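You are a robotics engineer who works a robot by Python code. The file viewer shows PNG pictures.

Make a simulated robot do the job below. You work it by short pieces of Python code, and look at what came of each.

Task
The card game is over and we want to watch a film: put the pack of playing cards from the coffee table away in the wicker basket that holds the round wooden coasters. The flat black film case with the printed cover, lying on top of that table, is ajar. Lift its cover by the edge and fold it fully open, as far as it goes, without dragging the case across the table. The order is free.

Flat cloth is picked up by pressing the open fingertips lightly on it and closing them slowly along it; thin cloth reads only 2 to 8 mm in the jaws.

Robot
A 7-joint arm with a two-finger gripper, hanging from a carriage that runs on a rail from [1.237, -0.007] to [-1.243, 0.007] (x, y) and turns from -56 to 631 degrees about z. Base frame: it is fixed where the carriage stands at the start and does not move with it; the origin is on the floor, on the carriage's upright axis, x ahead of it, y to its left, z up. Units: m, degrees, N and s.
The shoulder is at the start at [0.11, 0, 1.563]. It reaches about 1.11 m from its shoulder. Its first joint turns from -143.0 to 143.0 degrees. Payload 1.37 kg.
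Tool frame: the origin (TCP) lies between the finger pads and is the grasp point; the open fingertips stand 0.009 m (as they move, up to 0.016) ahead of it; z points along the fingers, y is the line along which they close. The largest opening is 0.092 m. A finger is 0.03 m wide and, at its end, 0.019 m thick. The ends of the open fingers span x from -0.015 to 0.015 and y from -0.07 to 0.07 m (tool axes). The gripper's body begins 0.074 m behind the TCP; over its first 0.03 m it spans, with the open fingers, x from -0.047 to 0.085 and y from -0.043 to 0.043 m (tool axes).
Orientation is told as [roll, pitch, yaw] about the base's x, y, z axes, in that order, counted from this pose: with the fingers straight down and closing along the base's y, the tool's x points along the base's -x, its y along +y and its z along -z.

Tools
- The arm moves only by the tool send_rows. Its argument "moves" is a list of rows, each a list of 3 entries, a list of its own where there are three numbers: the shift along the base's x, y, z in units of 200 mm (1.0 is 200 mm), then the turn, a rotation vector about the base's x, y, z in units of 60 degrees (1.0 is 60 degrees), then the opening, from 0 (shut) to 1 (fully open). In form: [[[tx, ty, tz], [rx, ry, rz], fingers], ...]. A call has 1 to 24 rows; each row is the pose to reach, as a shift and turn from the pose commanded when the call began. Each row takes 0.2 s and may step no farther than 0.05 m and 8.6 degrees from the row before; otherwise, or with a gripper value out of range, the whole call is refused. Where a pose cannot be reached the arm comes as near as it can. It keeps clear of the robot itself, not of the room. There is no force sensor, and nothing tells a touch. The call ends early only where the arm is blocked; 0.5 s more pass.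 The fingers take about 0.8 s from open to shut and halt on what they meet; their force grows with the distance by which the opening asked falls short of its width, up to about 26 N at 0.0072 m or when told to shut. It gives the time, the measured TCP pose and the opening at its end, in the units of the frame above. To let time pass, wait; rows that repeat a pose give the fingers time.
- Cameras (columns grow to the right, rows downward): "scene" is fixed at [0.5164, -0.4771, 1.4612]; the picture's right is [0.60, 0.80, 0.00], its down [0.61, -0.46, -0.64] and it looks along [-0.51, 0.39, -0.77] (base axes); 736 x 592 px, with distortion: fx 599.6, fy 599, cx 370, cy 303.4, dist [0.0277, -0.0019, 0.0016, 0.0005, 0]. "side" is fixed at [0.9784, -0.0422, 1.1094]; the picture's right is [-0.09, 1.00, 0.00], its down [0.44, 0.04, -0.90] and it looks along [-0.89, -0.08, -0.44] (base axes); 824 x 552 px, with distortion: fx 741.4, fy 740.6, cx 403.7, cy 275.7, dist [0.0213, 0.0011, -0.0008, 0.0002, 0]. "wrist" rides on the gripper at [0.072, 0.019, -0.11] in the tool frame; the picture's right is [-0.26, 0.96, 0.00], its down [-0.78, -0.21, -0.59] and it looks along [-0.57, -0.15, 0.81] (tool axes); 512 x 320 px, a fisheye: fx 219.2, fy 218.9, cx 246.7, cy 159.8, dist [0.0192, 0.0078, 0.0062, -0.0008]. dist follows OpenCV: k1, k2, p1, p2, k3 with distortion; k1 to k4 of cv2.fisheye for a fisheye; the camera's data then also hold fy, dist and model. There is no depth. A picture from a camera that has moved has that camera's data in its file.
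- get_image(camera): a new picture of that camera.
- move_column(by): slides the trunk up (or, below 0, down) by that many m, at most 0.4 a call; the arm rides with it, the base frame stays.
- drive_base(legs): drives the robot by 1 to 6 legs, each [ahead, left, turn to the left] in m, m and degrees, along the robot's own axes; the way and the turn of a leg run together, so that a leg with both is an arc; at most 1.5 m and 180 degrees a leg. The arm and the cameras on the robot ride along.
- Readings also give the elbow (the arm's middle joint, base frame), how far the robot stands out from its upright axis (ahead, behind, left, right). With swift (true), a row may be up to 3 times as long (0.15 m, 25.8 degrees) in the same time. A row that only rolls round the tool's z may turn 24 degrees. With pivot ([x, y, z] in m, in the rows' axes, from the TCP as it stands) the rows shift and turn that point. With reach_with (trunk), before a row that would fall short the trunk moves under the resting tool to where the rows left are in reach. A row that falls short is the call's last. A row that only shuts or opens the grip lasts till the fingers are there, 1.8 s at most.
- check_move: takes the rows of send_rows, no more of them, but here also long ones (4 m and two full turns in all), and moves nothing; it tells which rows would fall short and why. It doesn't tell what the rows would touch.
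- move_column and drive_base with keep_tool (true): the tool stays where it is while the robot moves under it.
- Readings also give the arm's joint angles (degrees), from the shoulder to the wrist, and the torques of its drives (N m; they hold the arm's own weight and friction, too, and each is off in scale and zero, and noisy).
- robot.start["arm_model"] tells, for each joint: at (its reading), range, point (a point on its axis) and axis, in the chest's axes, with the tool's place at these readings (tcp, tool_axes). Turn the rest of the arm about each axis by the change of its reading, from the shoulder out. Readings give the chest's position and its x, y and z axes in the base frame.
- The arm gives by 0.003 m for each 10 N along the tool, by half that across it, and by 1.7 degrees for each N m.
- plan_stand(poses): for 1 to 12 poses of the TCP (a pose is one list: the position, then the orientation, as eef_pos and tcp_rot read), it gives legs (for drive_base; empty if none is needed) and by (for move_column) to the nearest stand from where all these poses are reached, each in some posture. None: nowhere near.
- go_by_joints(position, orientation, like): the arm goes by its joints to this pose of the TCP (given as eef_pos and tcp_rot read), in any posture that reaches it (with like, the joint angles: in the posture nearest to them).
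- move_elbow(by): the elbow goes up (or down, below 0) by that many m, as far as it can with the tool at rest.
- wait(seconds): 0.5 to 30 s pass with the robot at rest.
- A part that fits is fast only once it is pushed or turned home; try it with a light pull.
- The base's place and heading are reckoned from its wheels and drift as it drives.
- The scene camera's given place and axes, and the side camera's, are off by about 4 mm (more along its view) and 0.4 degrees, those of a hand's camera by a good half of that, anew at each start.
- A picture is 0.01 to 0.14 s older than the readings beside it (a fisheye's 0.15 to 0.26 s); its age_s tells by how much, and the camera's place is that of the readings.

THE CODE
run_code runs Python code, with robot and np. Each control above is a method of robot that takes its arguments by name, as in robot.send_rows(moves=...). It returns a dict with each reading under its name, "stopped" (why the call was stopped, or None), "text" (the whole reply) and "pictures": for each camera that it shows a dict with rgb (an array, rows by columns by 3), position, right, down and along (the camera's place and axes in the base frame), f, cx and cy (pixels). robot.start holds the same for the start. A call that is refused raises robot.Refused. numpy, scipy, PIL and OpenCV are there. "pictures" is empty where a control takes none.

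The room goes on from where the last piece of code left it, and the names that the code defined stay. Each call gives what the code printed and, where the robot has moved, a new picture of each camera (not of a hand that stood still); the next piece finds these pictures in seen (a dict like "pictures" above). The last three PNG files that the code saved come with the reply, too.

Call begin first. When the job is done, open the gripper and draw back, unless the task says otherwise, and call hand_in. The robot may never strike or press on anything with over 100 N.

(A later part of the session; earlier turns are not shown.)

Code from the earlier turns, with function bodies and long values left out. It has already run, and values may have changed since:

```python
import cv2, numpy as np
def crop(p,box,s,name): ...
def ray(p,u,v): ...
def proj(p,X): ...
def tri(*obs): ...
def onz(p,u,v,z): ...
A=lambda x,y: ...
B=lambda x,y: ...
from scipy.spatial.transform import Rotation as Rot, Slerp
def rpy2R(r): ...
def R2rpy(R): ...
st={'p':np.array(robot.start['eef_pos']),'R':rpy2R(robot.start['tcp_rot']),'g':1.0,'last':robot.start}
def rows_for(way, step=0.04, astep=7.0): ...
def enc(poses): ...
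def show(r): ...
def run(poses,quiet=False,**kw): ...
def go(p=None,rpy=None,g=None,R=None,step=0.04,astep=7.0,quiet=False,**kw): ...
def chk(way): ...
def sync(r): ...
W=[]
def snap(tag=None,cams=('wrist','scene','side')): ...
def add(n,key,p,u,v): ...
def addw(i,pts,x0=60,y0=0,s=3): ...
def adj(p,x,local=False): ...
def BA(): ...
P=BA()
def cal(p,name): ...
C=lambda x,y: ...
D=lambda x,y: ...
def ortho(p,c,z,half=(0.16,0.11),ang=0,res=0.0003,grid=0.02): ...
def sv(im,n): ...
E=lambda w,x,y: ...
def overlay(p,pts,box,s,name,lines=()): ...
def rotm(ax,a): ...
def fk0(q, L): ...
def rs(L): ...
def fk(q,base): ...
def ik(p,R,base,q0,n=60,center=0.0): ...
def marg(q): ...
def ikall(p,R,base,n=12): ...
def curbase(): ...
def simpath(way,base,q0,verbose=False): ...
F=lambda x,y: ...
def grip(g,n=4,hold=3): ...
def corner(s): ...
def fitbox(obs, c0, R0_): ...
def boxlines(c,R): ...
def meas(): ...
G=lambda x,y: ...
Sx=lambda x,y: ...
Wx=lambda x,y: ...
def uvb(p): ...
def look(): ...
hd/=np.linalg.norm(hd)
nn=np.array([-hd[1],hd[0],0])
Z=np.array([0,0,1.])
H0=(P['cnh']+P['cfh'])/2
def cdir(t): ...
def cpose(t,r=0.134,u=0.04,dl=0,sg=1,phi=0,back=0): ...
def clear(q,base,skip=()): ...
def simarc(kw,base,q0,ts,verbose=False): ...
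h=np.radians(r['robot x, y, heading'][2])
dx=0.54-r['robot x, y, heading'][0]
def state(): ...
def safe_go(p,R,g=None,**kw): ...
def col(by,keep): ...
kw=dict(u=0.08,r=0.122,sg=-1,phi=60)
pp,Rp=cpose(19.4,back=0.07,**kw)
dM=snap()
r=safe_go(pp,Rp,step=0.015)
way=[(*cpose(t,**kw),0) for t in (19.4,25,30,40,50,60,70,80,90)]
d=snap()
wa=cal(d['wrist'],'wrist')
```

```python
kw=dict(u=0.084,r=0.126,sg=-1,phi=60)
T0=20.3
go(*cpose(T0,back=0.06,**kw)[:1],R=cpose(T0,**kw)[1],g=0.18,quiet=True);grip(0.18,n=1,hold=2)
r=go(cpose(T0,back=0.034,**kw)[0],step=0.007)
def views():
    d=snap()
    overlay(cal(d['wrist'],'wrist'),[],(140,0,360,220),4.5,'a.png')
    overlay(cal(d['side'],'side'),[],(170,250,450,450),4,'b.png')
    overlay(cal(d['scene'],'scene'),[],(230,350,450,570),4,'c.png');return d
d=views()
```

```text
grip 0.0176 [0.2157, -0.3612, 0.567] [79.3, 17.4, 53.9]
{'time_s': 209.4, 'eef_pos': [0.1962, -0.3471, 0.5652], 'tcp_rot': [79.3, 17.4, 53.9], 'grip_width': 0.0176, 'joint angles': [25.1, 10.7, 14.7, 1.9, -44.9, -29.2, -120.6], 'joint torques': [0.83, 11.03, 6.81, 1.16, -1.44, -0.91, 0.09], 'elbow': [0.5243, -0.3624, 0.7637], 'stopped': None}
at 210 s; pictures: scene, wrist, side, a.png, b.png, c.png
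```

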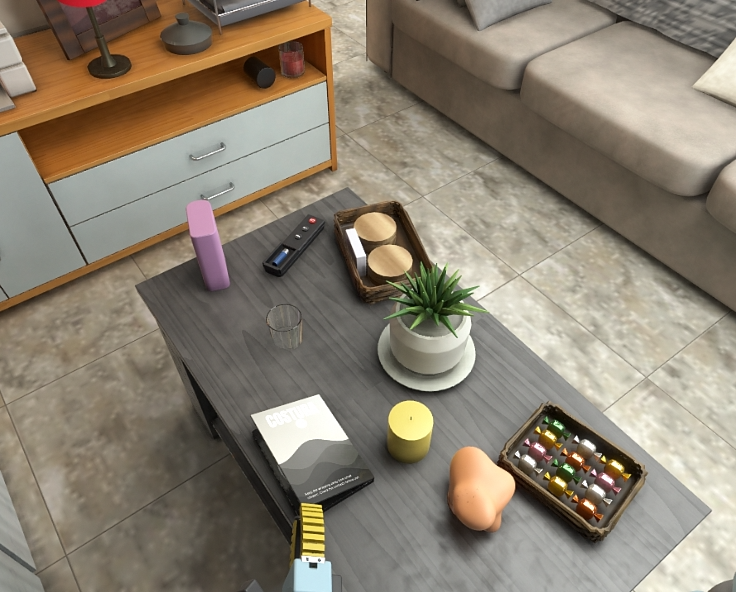

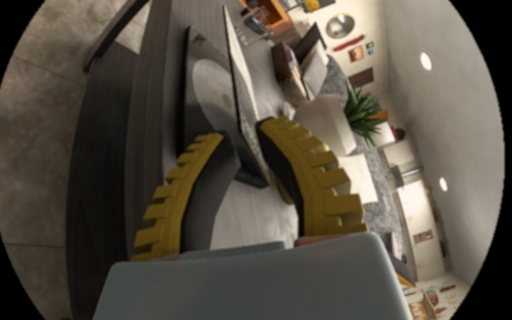

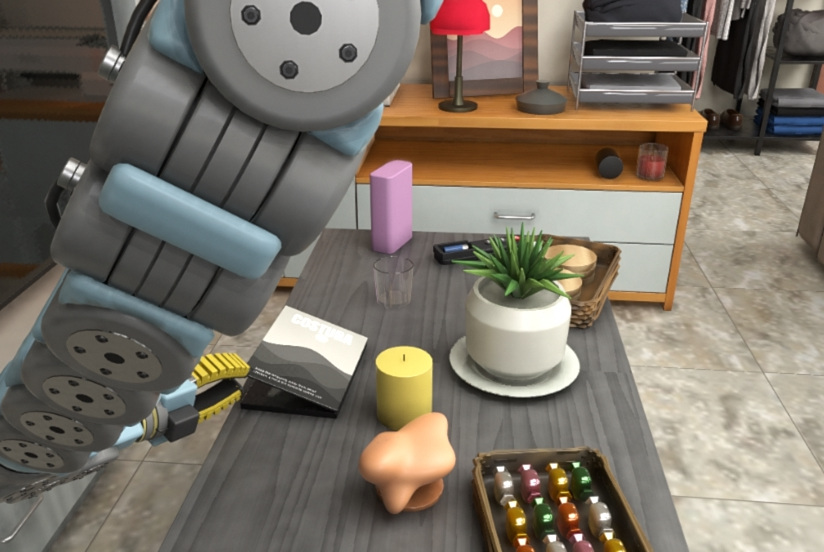

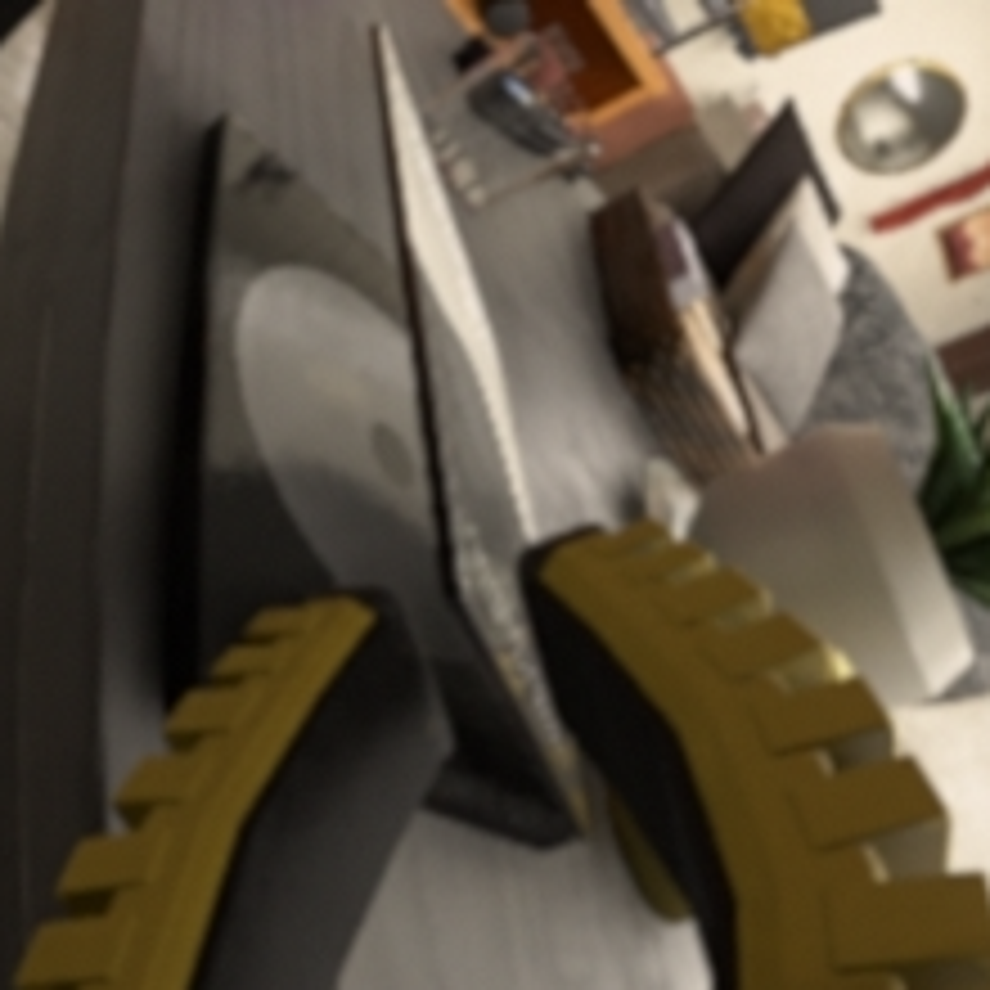

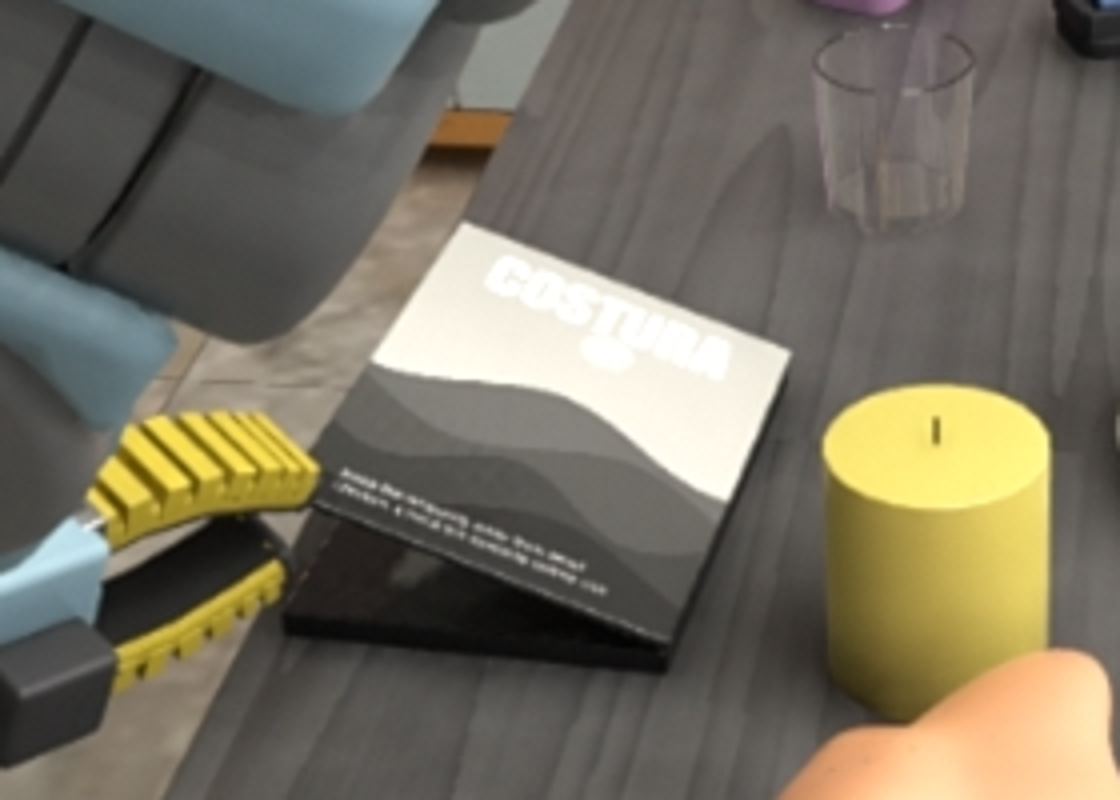

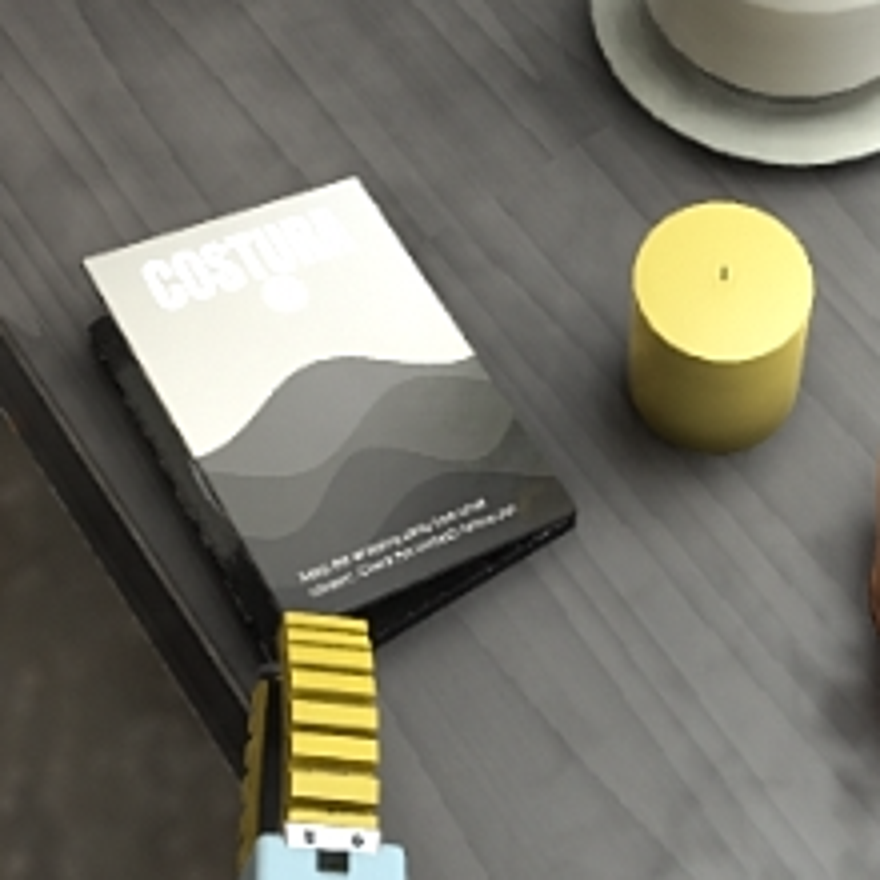

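```python
r=go(cpose(T0,back=0.016,**kw)[0],step=0.005,quiet=True)
r=go(cpose(T0,back=0.002,**kw)[0],step=0.004);print(cpose(T0,back=0.002,**kw)[0])
d=views()
```

```text
{'time_s': 212.1, 'eef_pos': [0.1678, -0.3295, 0.5574], 'tcp_rot': [79.3, 17.3, 53.9], 'grip_width': 0.0176, 'joint angles': [33.5, 11.1, 12.9, 1.6, -51.6, -28.0, -119.4], 'joint torques': [0.48, 12.84, 5.66, 1.85, -1.37, -0.87, 0.08], 'elbow': [0.5018, -0.3571, 0.76], 'stopped': None}
[ 0.168 -0.33   0.558]
at 213 s; pictures: scene, wrist, side, a.png, b.png, c.png
```

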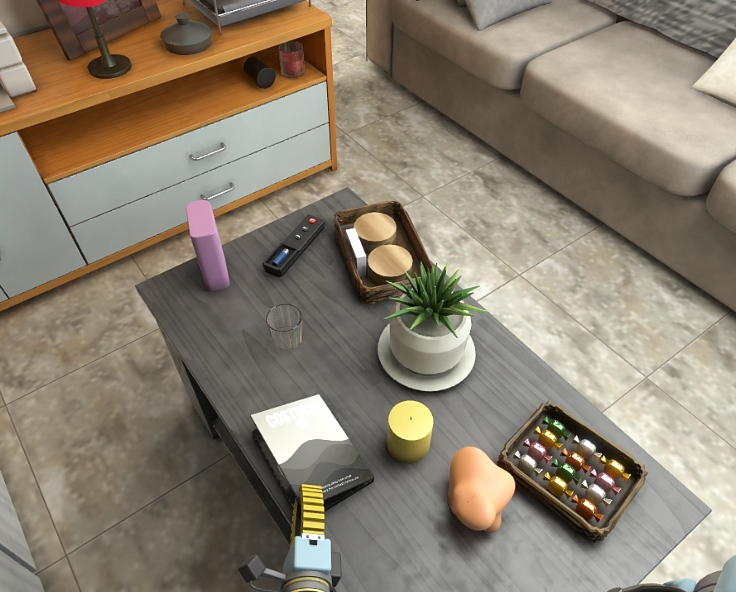

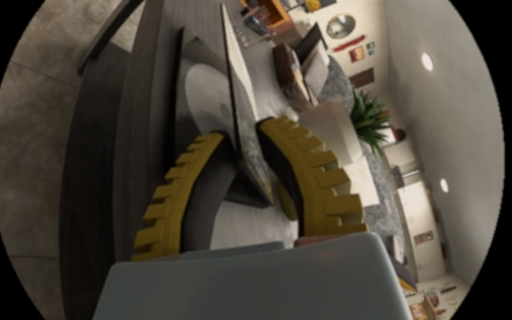

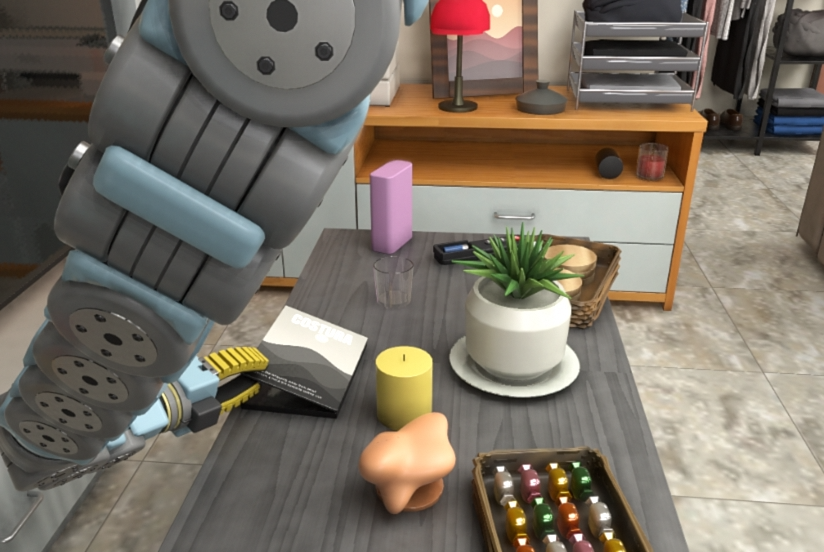

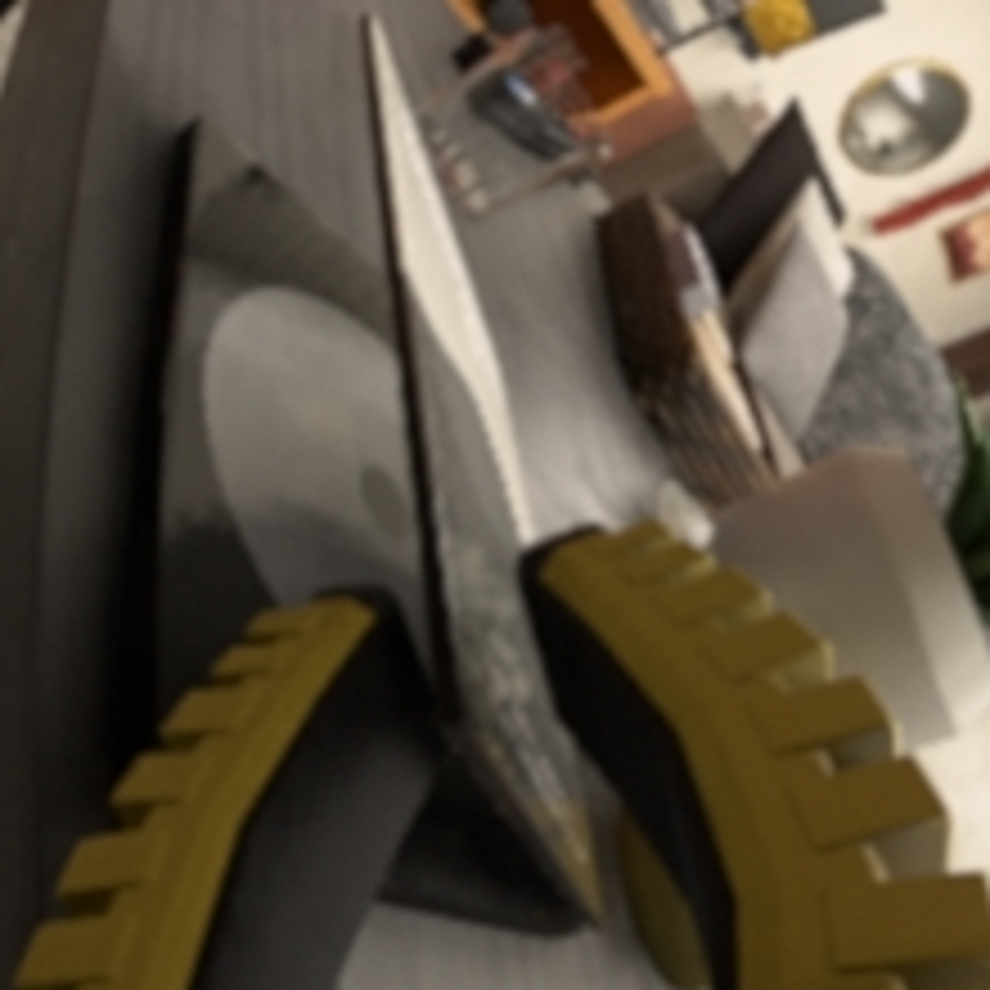

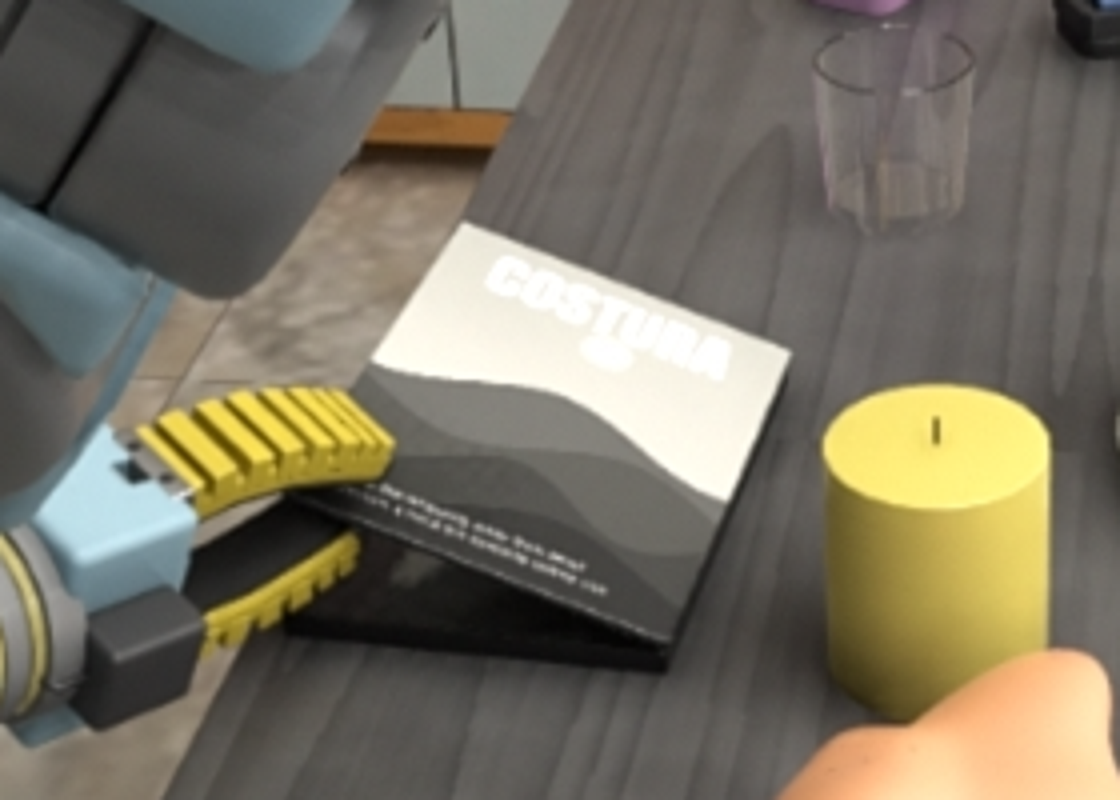

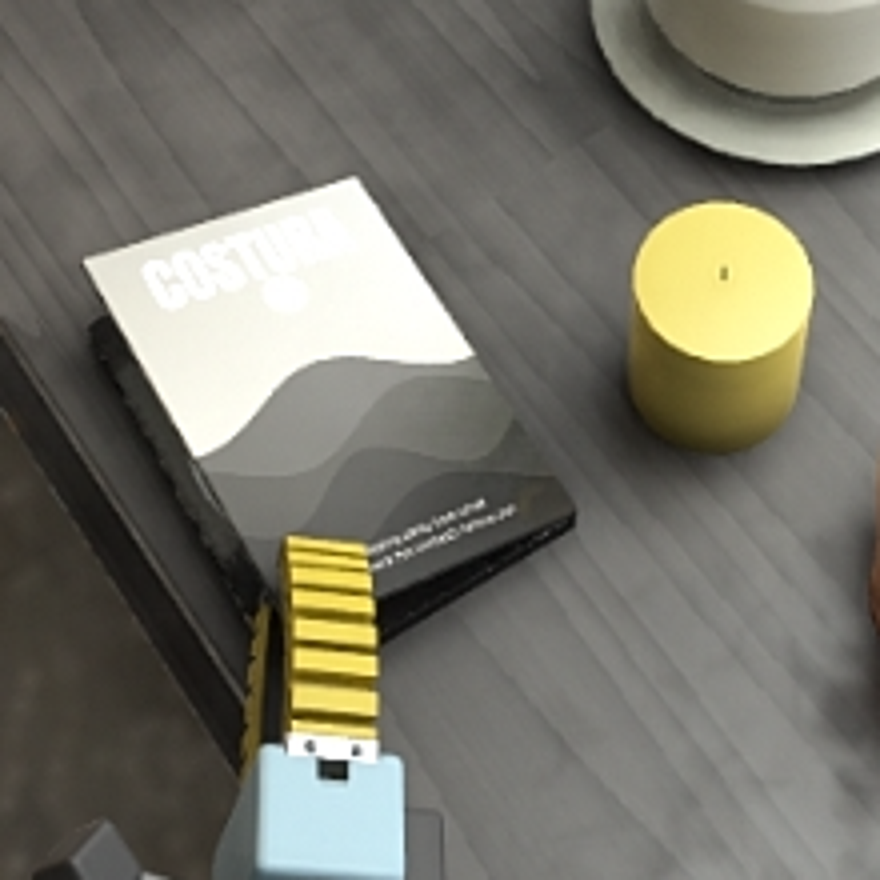

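```python
grip(0.0,n=5,hold=3)
dG=snap()
HA=H0-0.0005*nn-0.001*Z
pG,RG=st['p'].copy(),st['R'].copy()
def arc(t,p0=None,R0_=None,t0=None):
    p0=pG if p0 is None else p0;R0_=RG if R0_ is None else R0_;t0=T0 if t0 is None else t0
    Q=rotm(hd,-np.radians(t-t0));return HA+Q@(p0-HA),Q@R0_
print(arc(60)[0],cpose(60,back=0.002,**kw)[0])
def sweep(a,b,dt=1.5,g=0,**k):
    n=int(np.ceil(abs(b-a)/dt));r=run([(*arc(t,**k),g) for t in np.linspace(a,b,n+1)[1:]],quiet=True)
    print('cmd',st['p'],'meas',r['eef_pos'],r['grip_width']);state();return r
def caselines(t,dH=np.zeros(3)):
    Hh=HA+dH;L=[]
    b=[Hh+hd*u-nn*w for u,w in((-.0945,0),(.0945,0),(.0945,.1355),(-.0945,.1355))]
    c=[Hh+hd*u+cdir(t)*w+cdir(t+90)*0.0025 for u,w in((-.0945,0),(.0945,0),(.0945,.1355),(-.0945,.1355))]
    for i in range(4): L+=[(b[i],b[(i+1)%4]),(c[i],c[(i+1)%4]),(b[i],b[i]-Z*0.010)]
    return L
def views(t=None):
    d=snap();L=caselines(t) if t else ()
    overlay(cal(d['wrist'],'wrist'),[],(80,0,400,260),3,'a.png',L)
    overlay(cal(d['side'],'side'),[],(200,230,460,450),4,'b.png',L)
    overlay(cal(d['scene'],'scene'),[],(230,330,450,550),4,'c.png',L);return d
sweep(T0,35);d=views(35)
```

```text
grip 0.0 [0.1681, -0.33, 0.5572] [79.3, 17.4, 53.9]
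[ 0.172 -0.274  0.623] [ 0.172 -0.274  0.624]
cmd [ 0.169 -0.314  0.587] meas [0.1693, -0.3147, 0.5876] 0.0
q [  19.7    0.    22.9   14.7  -14.1  -35.3 -120.5] margin 0.09 clear (np.float64(0.053), 'table') chest z 1.1998
at 218 s; pictures: scene, wrist, side, a.png, b.png, c.png
```

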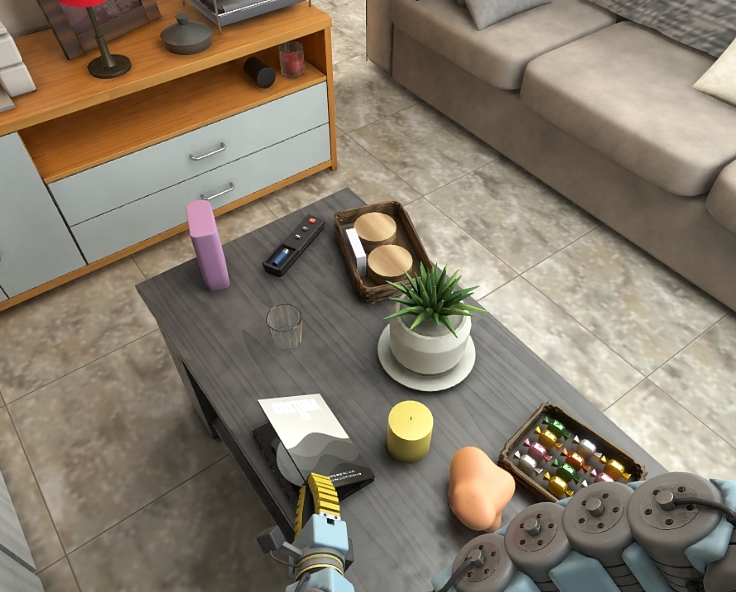

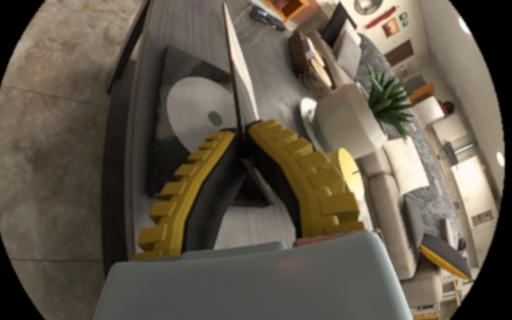

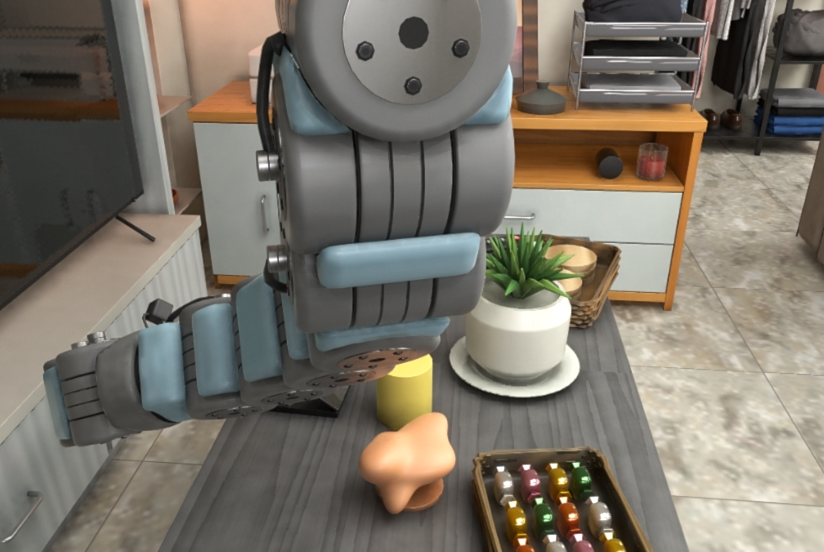

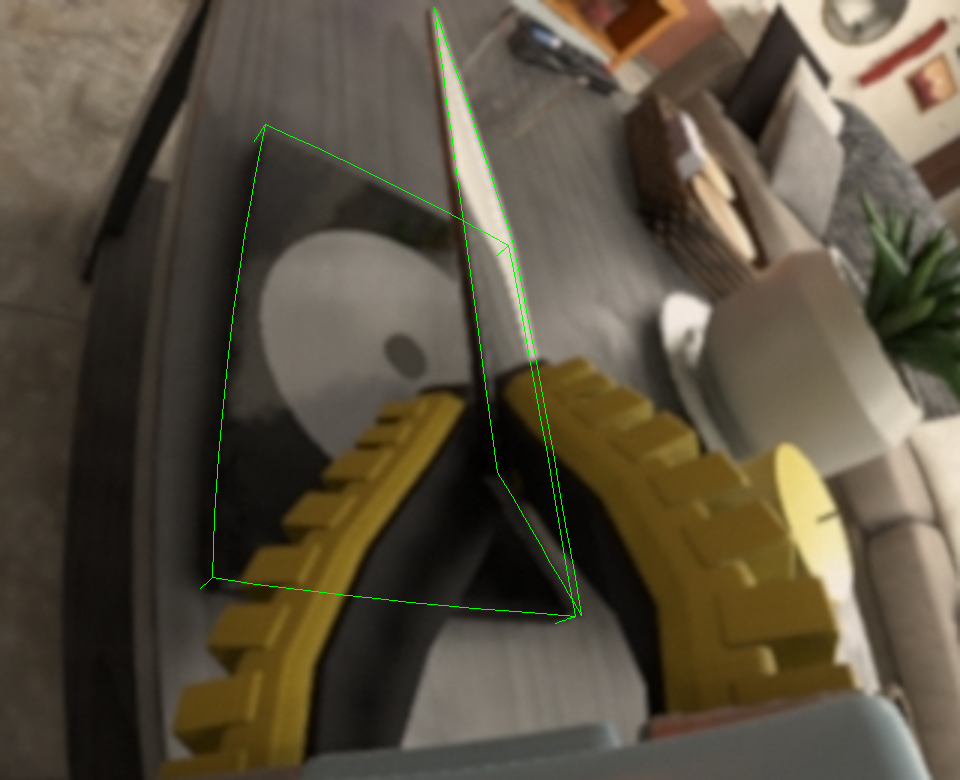

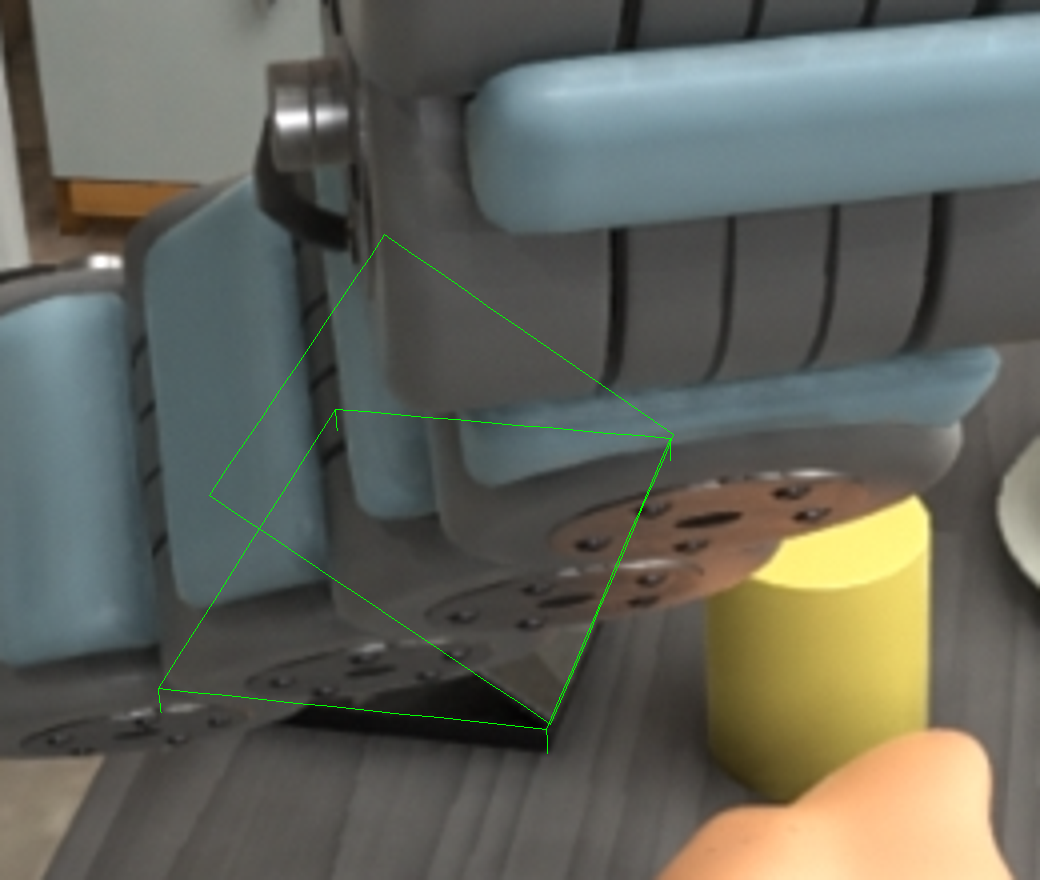

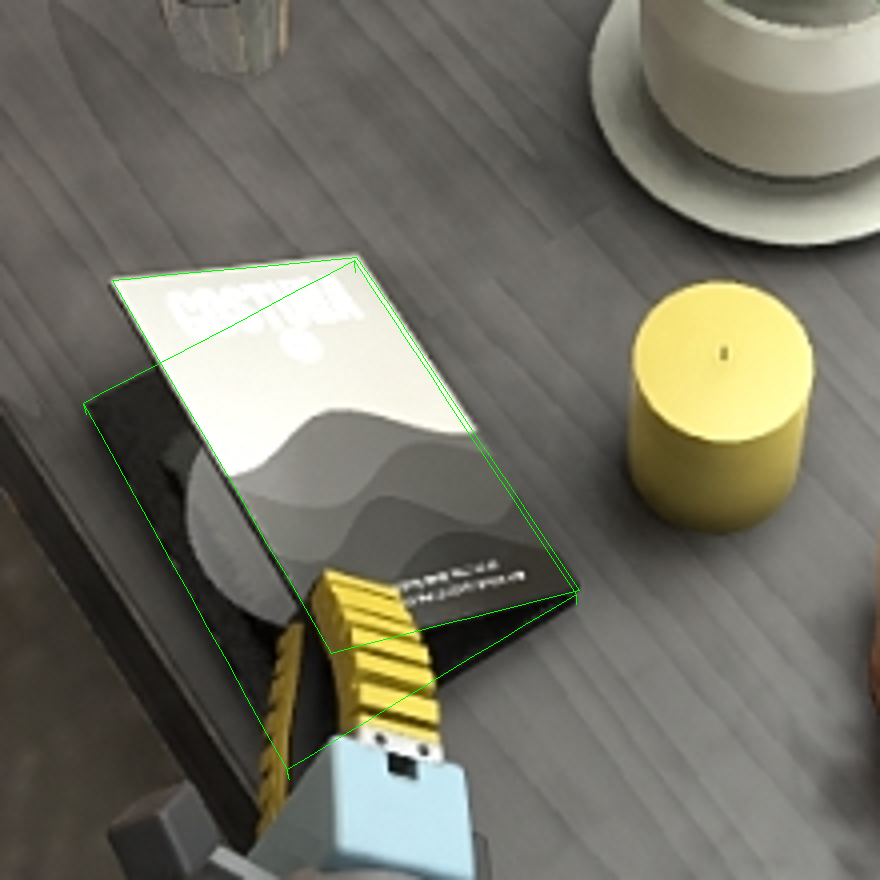

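```python
r=chk([(*arc(t),0) for t in np.linspace(37.5,90,22)])
if r['text'].startswith('every'):
    sweep(35,48);sweep(48,60);d=views(60);print(st['last']['elbow'])
```

```text
every row is in reach
cmd [ 0.17  -0.295  0.608] meas [0.1722, -0.2962, 0.6067] 0.0
q [  31.6   -3.1   25.    21.4   -9.9  -36.9 -112.8] margin 0.05 clear (np.float64(0.083), 'table') chest z 1.1998
cmd [ 0.172 -0.274  0.623] meas [0.1729, -0.2726, 0.6223] 0.0
q [  43.3   -4.9   26.6   25.5   -8.3  -36.4 -105.9] margin 0.07 clear (np.float64(0.095), 'fig') chest z 1.1998
[0.4283, -0.141, 0.7936]
at 223 s; pictures: scene, wrist, side, a.png, b.png, c.png
```

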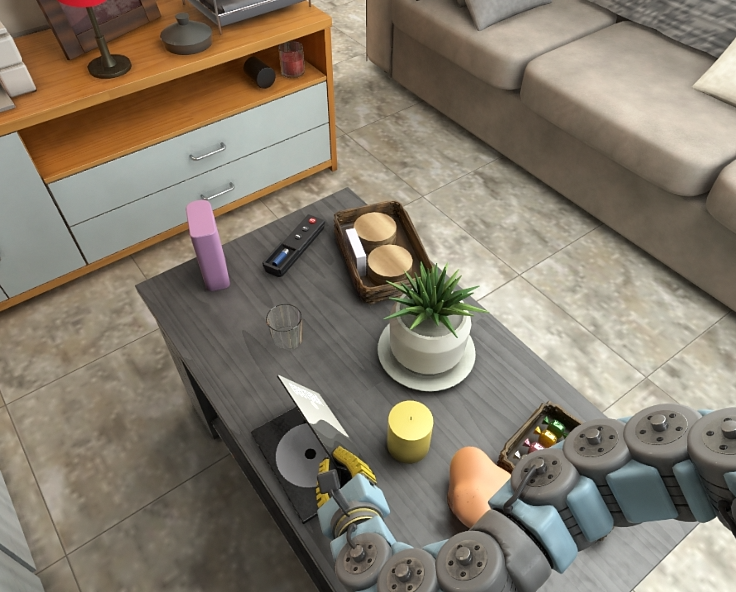

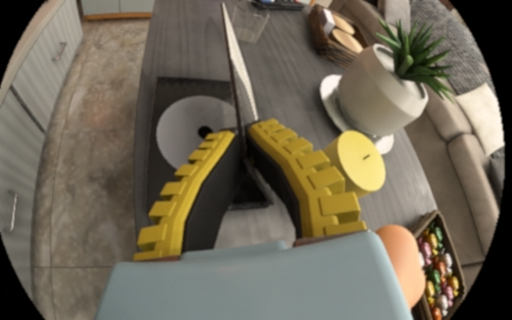

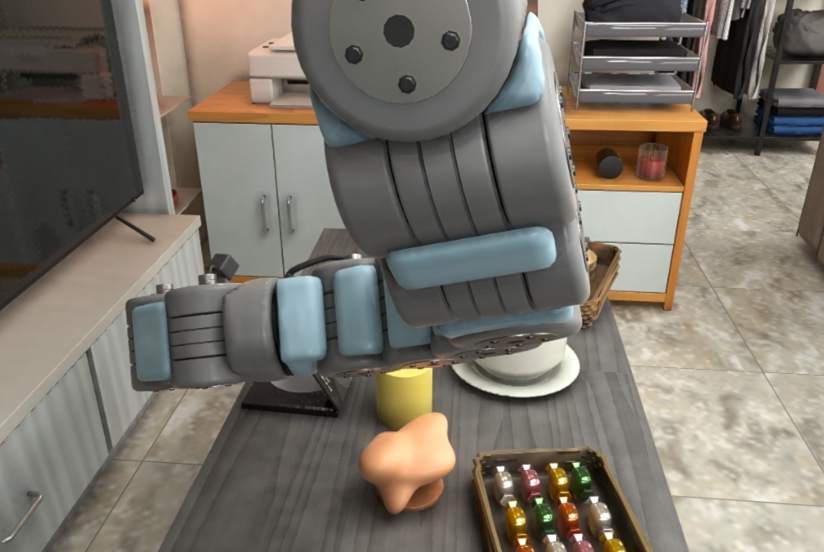

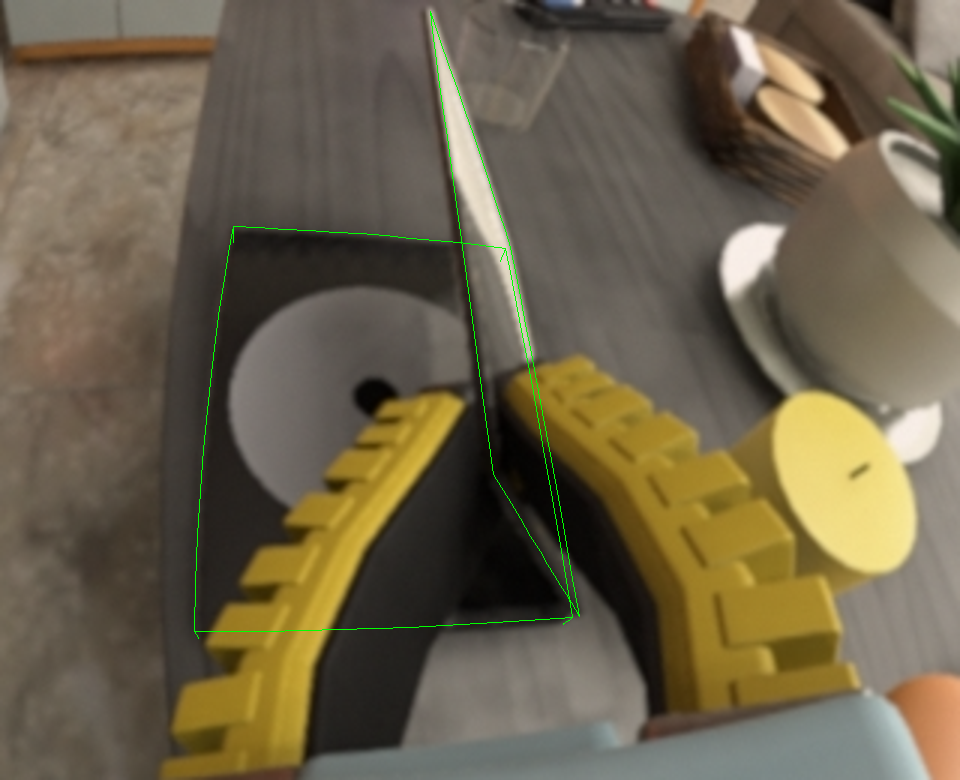

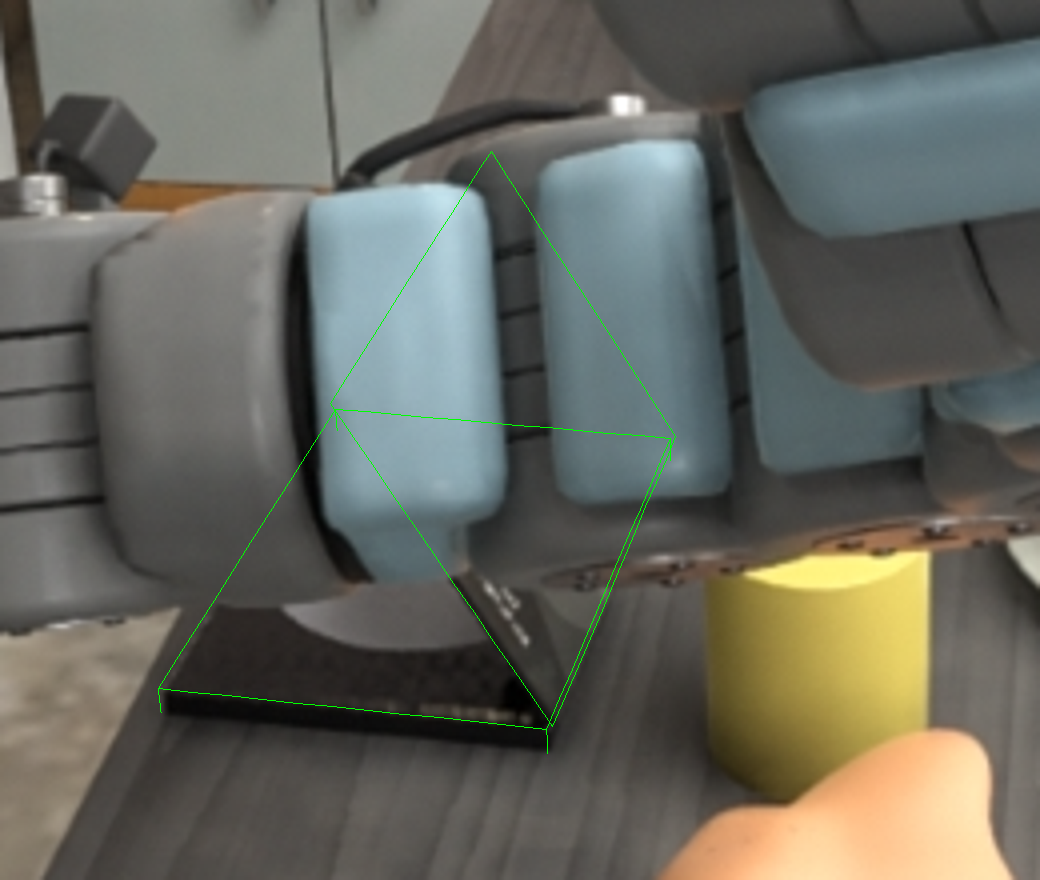

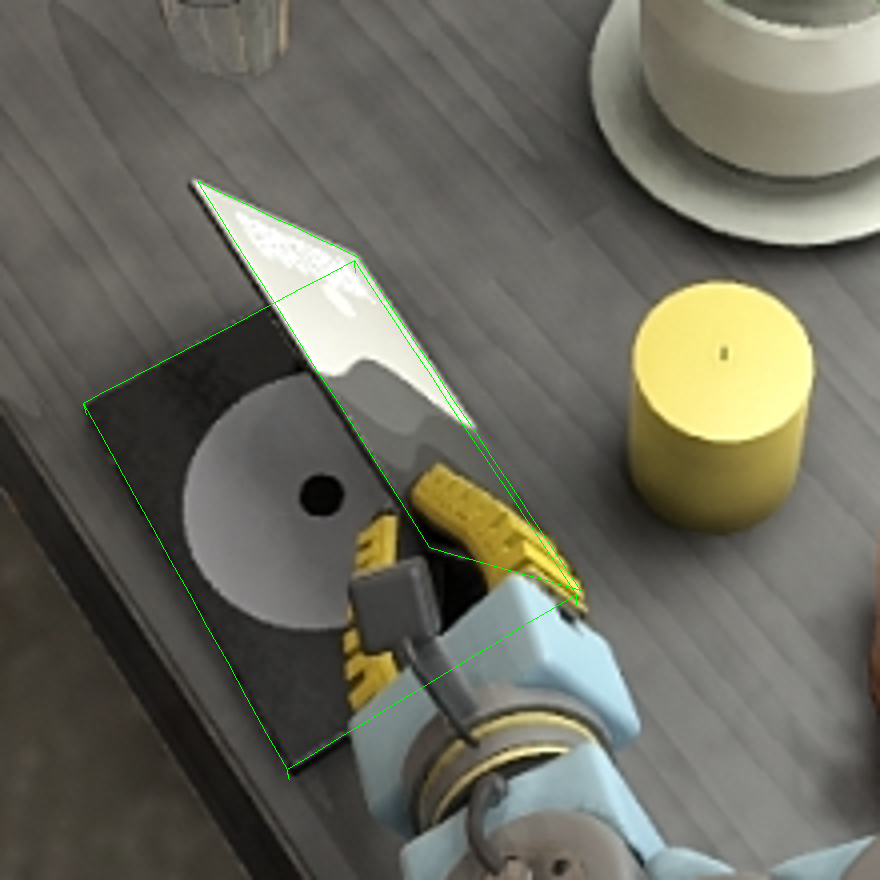

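```python
sweep(60,75);sweep(75,90);d=views(90);print(st['last']['elbow'])
```

```text
cmd [ 0.174 -0.243  0.636] meas [0.1758, -0.2435, 0.6359] 0.0
q [ 59.8  -6.7  27.3  29.4  -9.6 -33.5 -98. ] margin 0.14 clear (np.float64(0.066), 'fig') chest z 1.1995
cmd [ 0.177 -0.21   0.64 ] meas [0.1776, -0.2117, 0.6387] 0.0
q [ 75.2  -8.4  27.9  31.3 -11.5 -28.3 -89.3] margin 0.21 clear (np.float64(0.039), 'fig') chest z 1.1995
[0.4709, -0.0153, 0.8049]
at 228 s; pictures: scene, wrist, side, a.png, b.png, c.png
```

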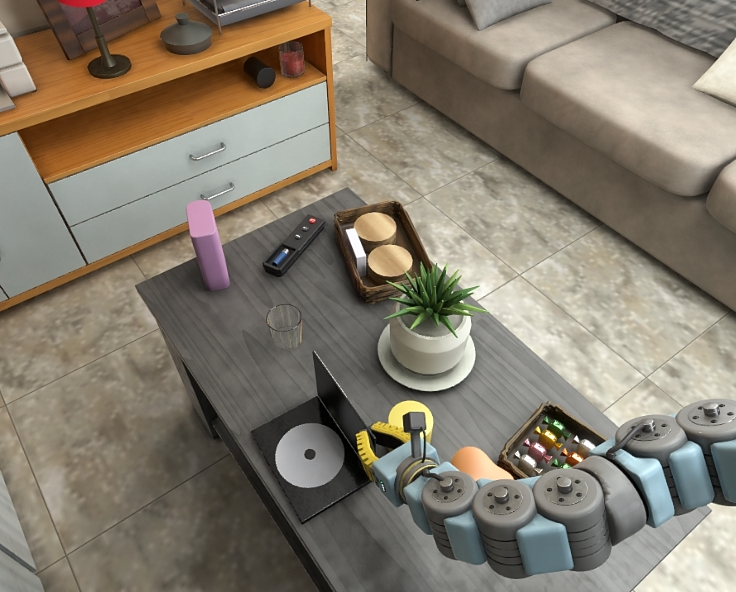

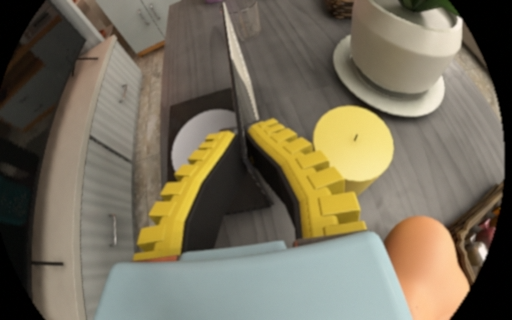

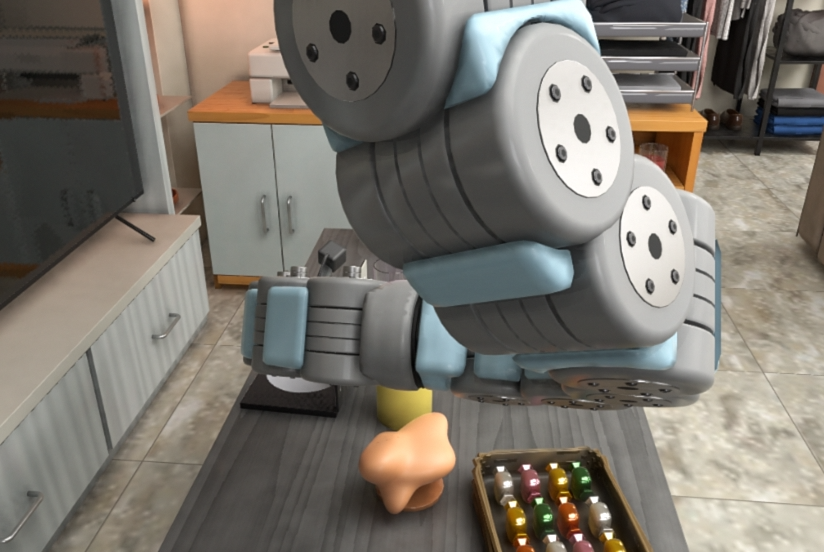

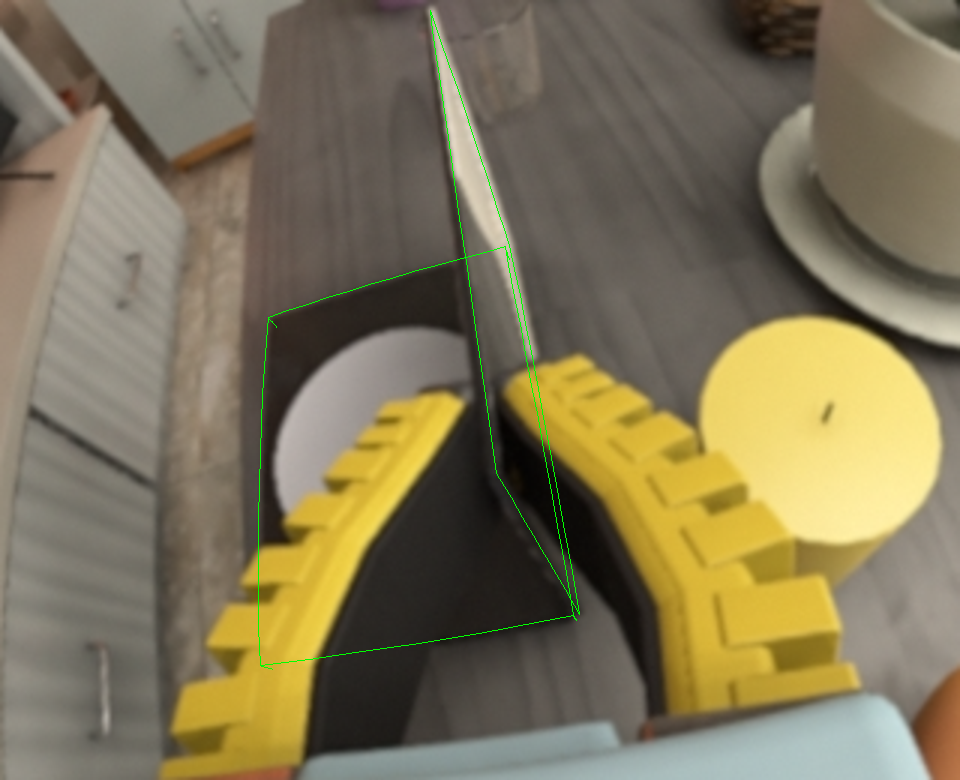

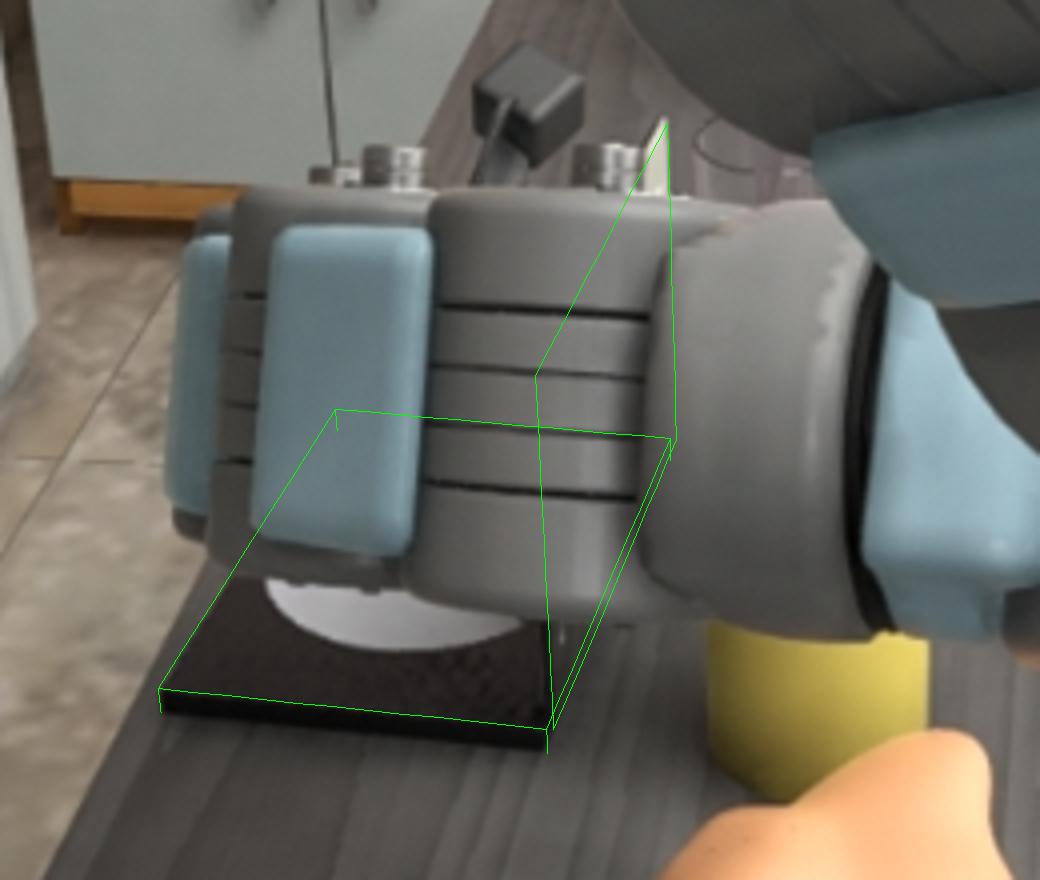

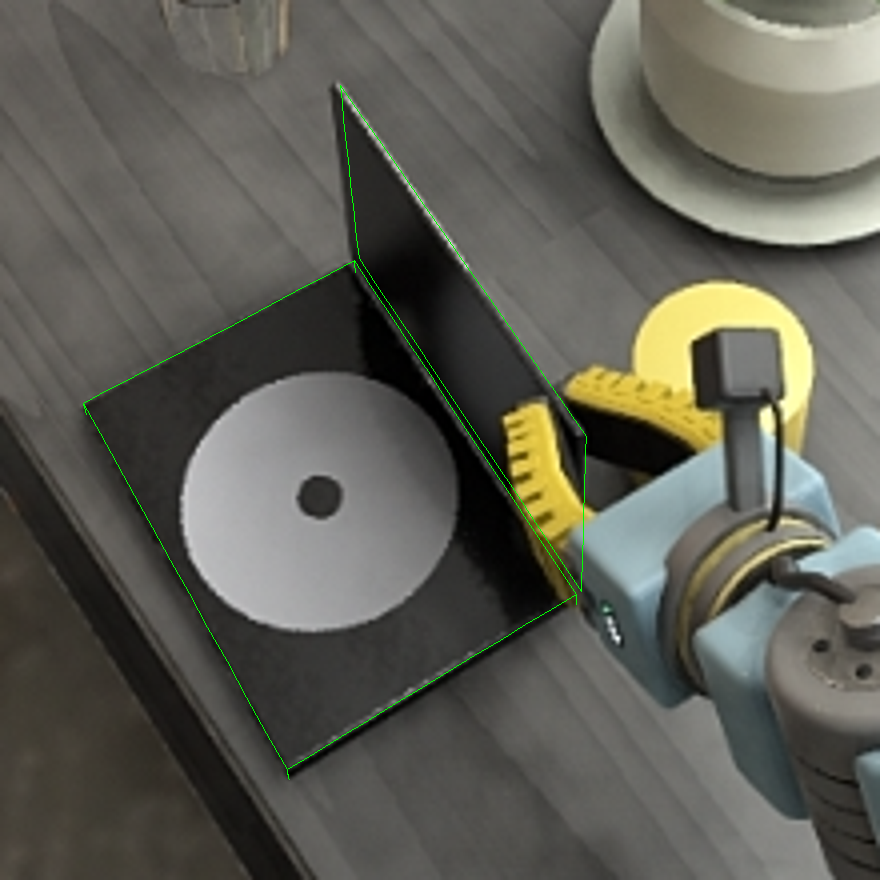

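```python
def omask(p):
    hsv=cv2.cvtColor(p['rgb'],cv2.COLOR_RGB2HSV)
    m=((hsv[...,0]<17)&(hsv[...,1]>70)&(hsv[...,2]>50)).astype(np.uint8)
    return cv2.dilate(cv2.morphologyEx(m,cv2.MORPH_CLOSE,np.ones((5,5),np.uint8)),np.ones((3,3),np.uint8))
gx,gy,gz=np.meshgrid(np.arange(0.2,0.42,0.003),np.arange(-0.2,0.0,0.003),np.arange(0.503,0.68,0.003),indexing='ij')
V=np.stack([gx,gy,gz],-1).reshape(-1,3)
for p in [cal(W[4]['scene'],'scene'),cal(W[4]['side'],'side')]:
    uv=np.round(proj(p,V)).astype(int);m=omask(p);ok=(uv[:,0]>=0)&(uv[:,0]<m.shape[1])&(uv[:,1]>=0)&(uv[:,1]<m.shape[0])
    keep=np.ones(len(V),bool);keep[ok]=m[uv[ok,1],uv[ok,0]]>0;V=V[keep&ok]
print(V.min(0),V.max(0))
def gpts(p,R):
    # surface samples of hand and wrist
    L=[]
    for z_ in np.arange(-0.16,-0.07,0.01):
        for x_ in np.linspace(-0.047,0.047,7):
            for y_ in np.linspace(-0.043,0.043,7): L.append([x_,y_,z_])
    for z_,y_ in((0.015,0.02),(0,0.028),(-0.02,0.038),(-0.04,0.045),(-0.06,0.048)):
        for x_ in(-.015,.015):
            for s in(-1,1):L.append([x_,s*y_,z_])
    return p+np.array(L)@R.T
from scipy.spatial import cKDTree
kt=cKDTree(V)
for t in (90,100,110,115,120,125):
    X=gpts(*arc(t));dc=np.hypot(np.maximum(0,np.hypot(X[:,0]-0.168,X[:,1]+0.124)-0.037),np.maximum(0,X[:,2]-0.587)).min()
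    print(t,'fig',kt.query(X)[0].min().round(3),'candle',dc.round(3))
chk([(*arc(t),0) for t in np.linspace(92,120,15)]);
```

```text
[ 0.227 -0.161  0.503] [ 0.419 -0.002  0.68 ]
90 fig 0.075 candle 0.044
100 fig 0.051 candle 0.029
110 fig 0.03 candle 0.019
115 fig 0.02 candle 0.013
120 fig 0.011 candle 0.008
125 fig 0.003 candle 0.001
every row is in reach
at 228 s; pictures: scene, wrist, side
```

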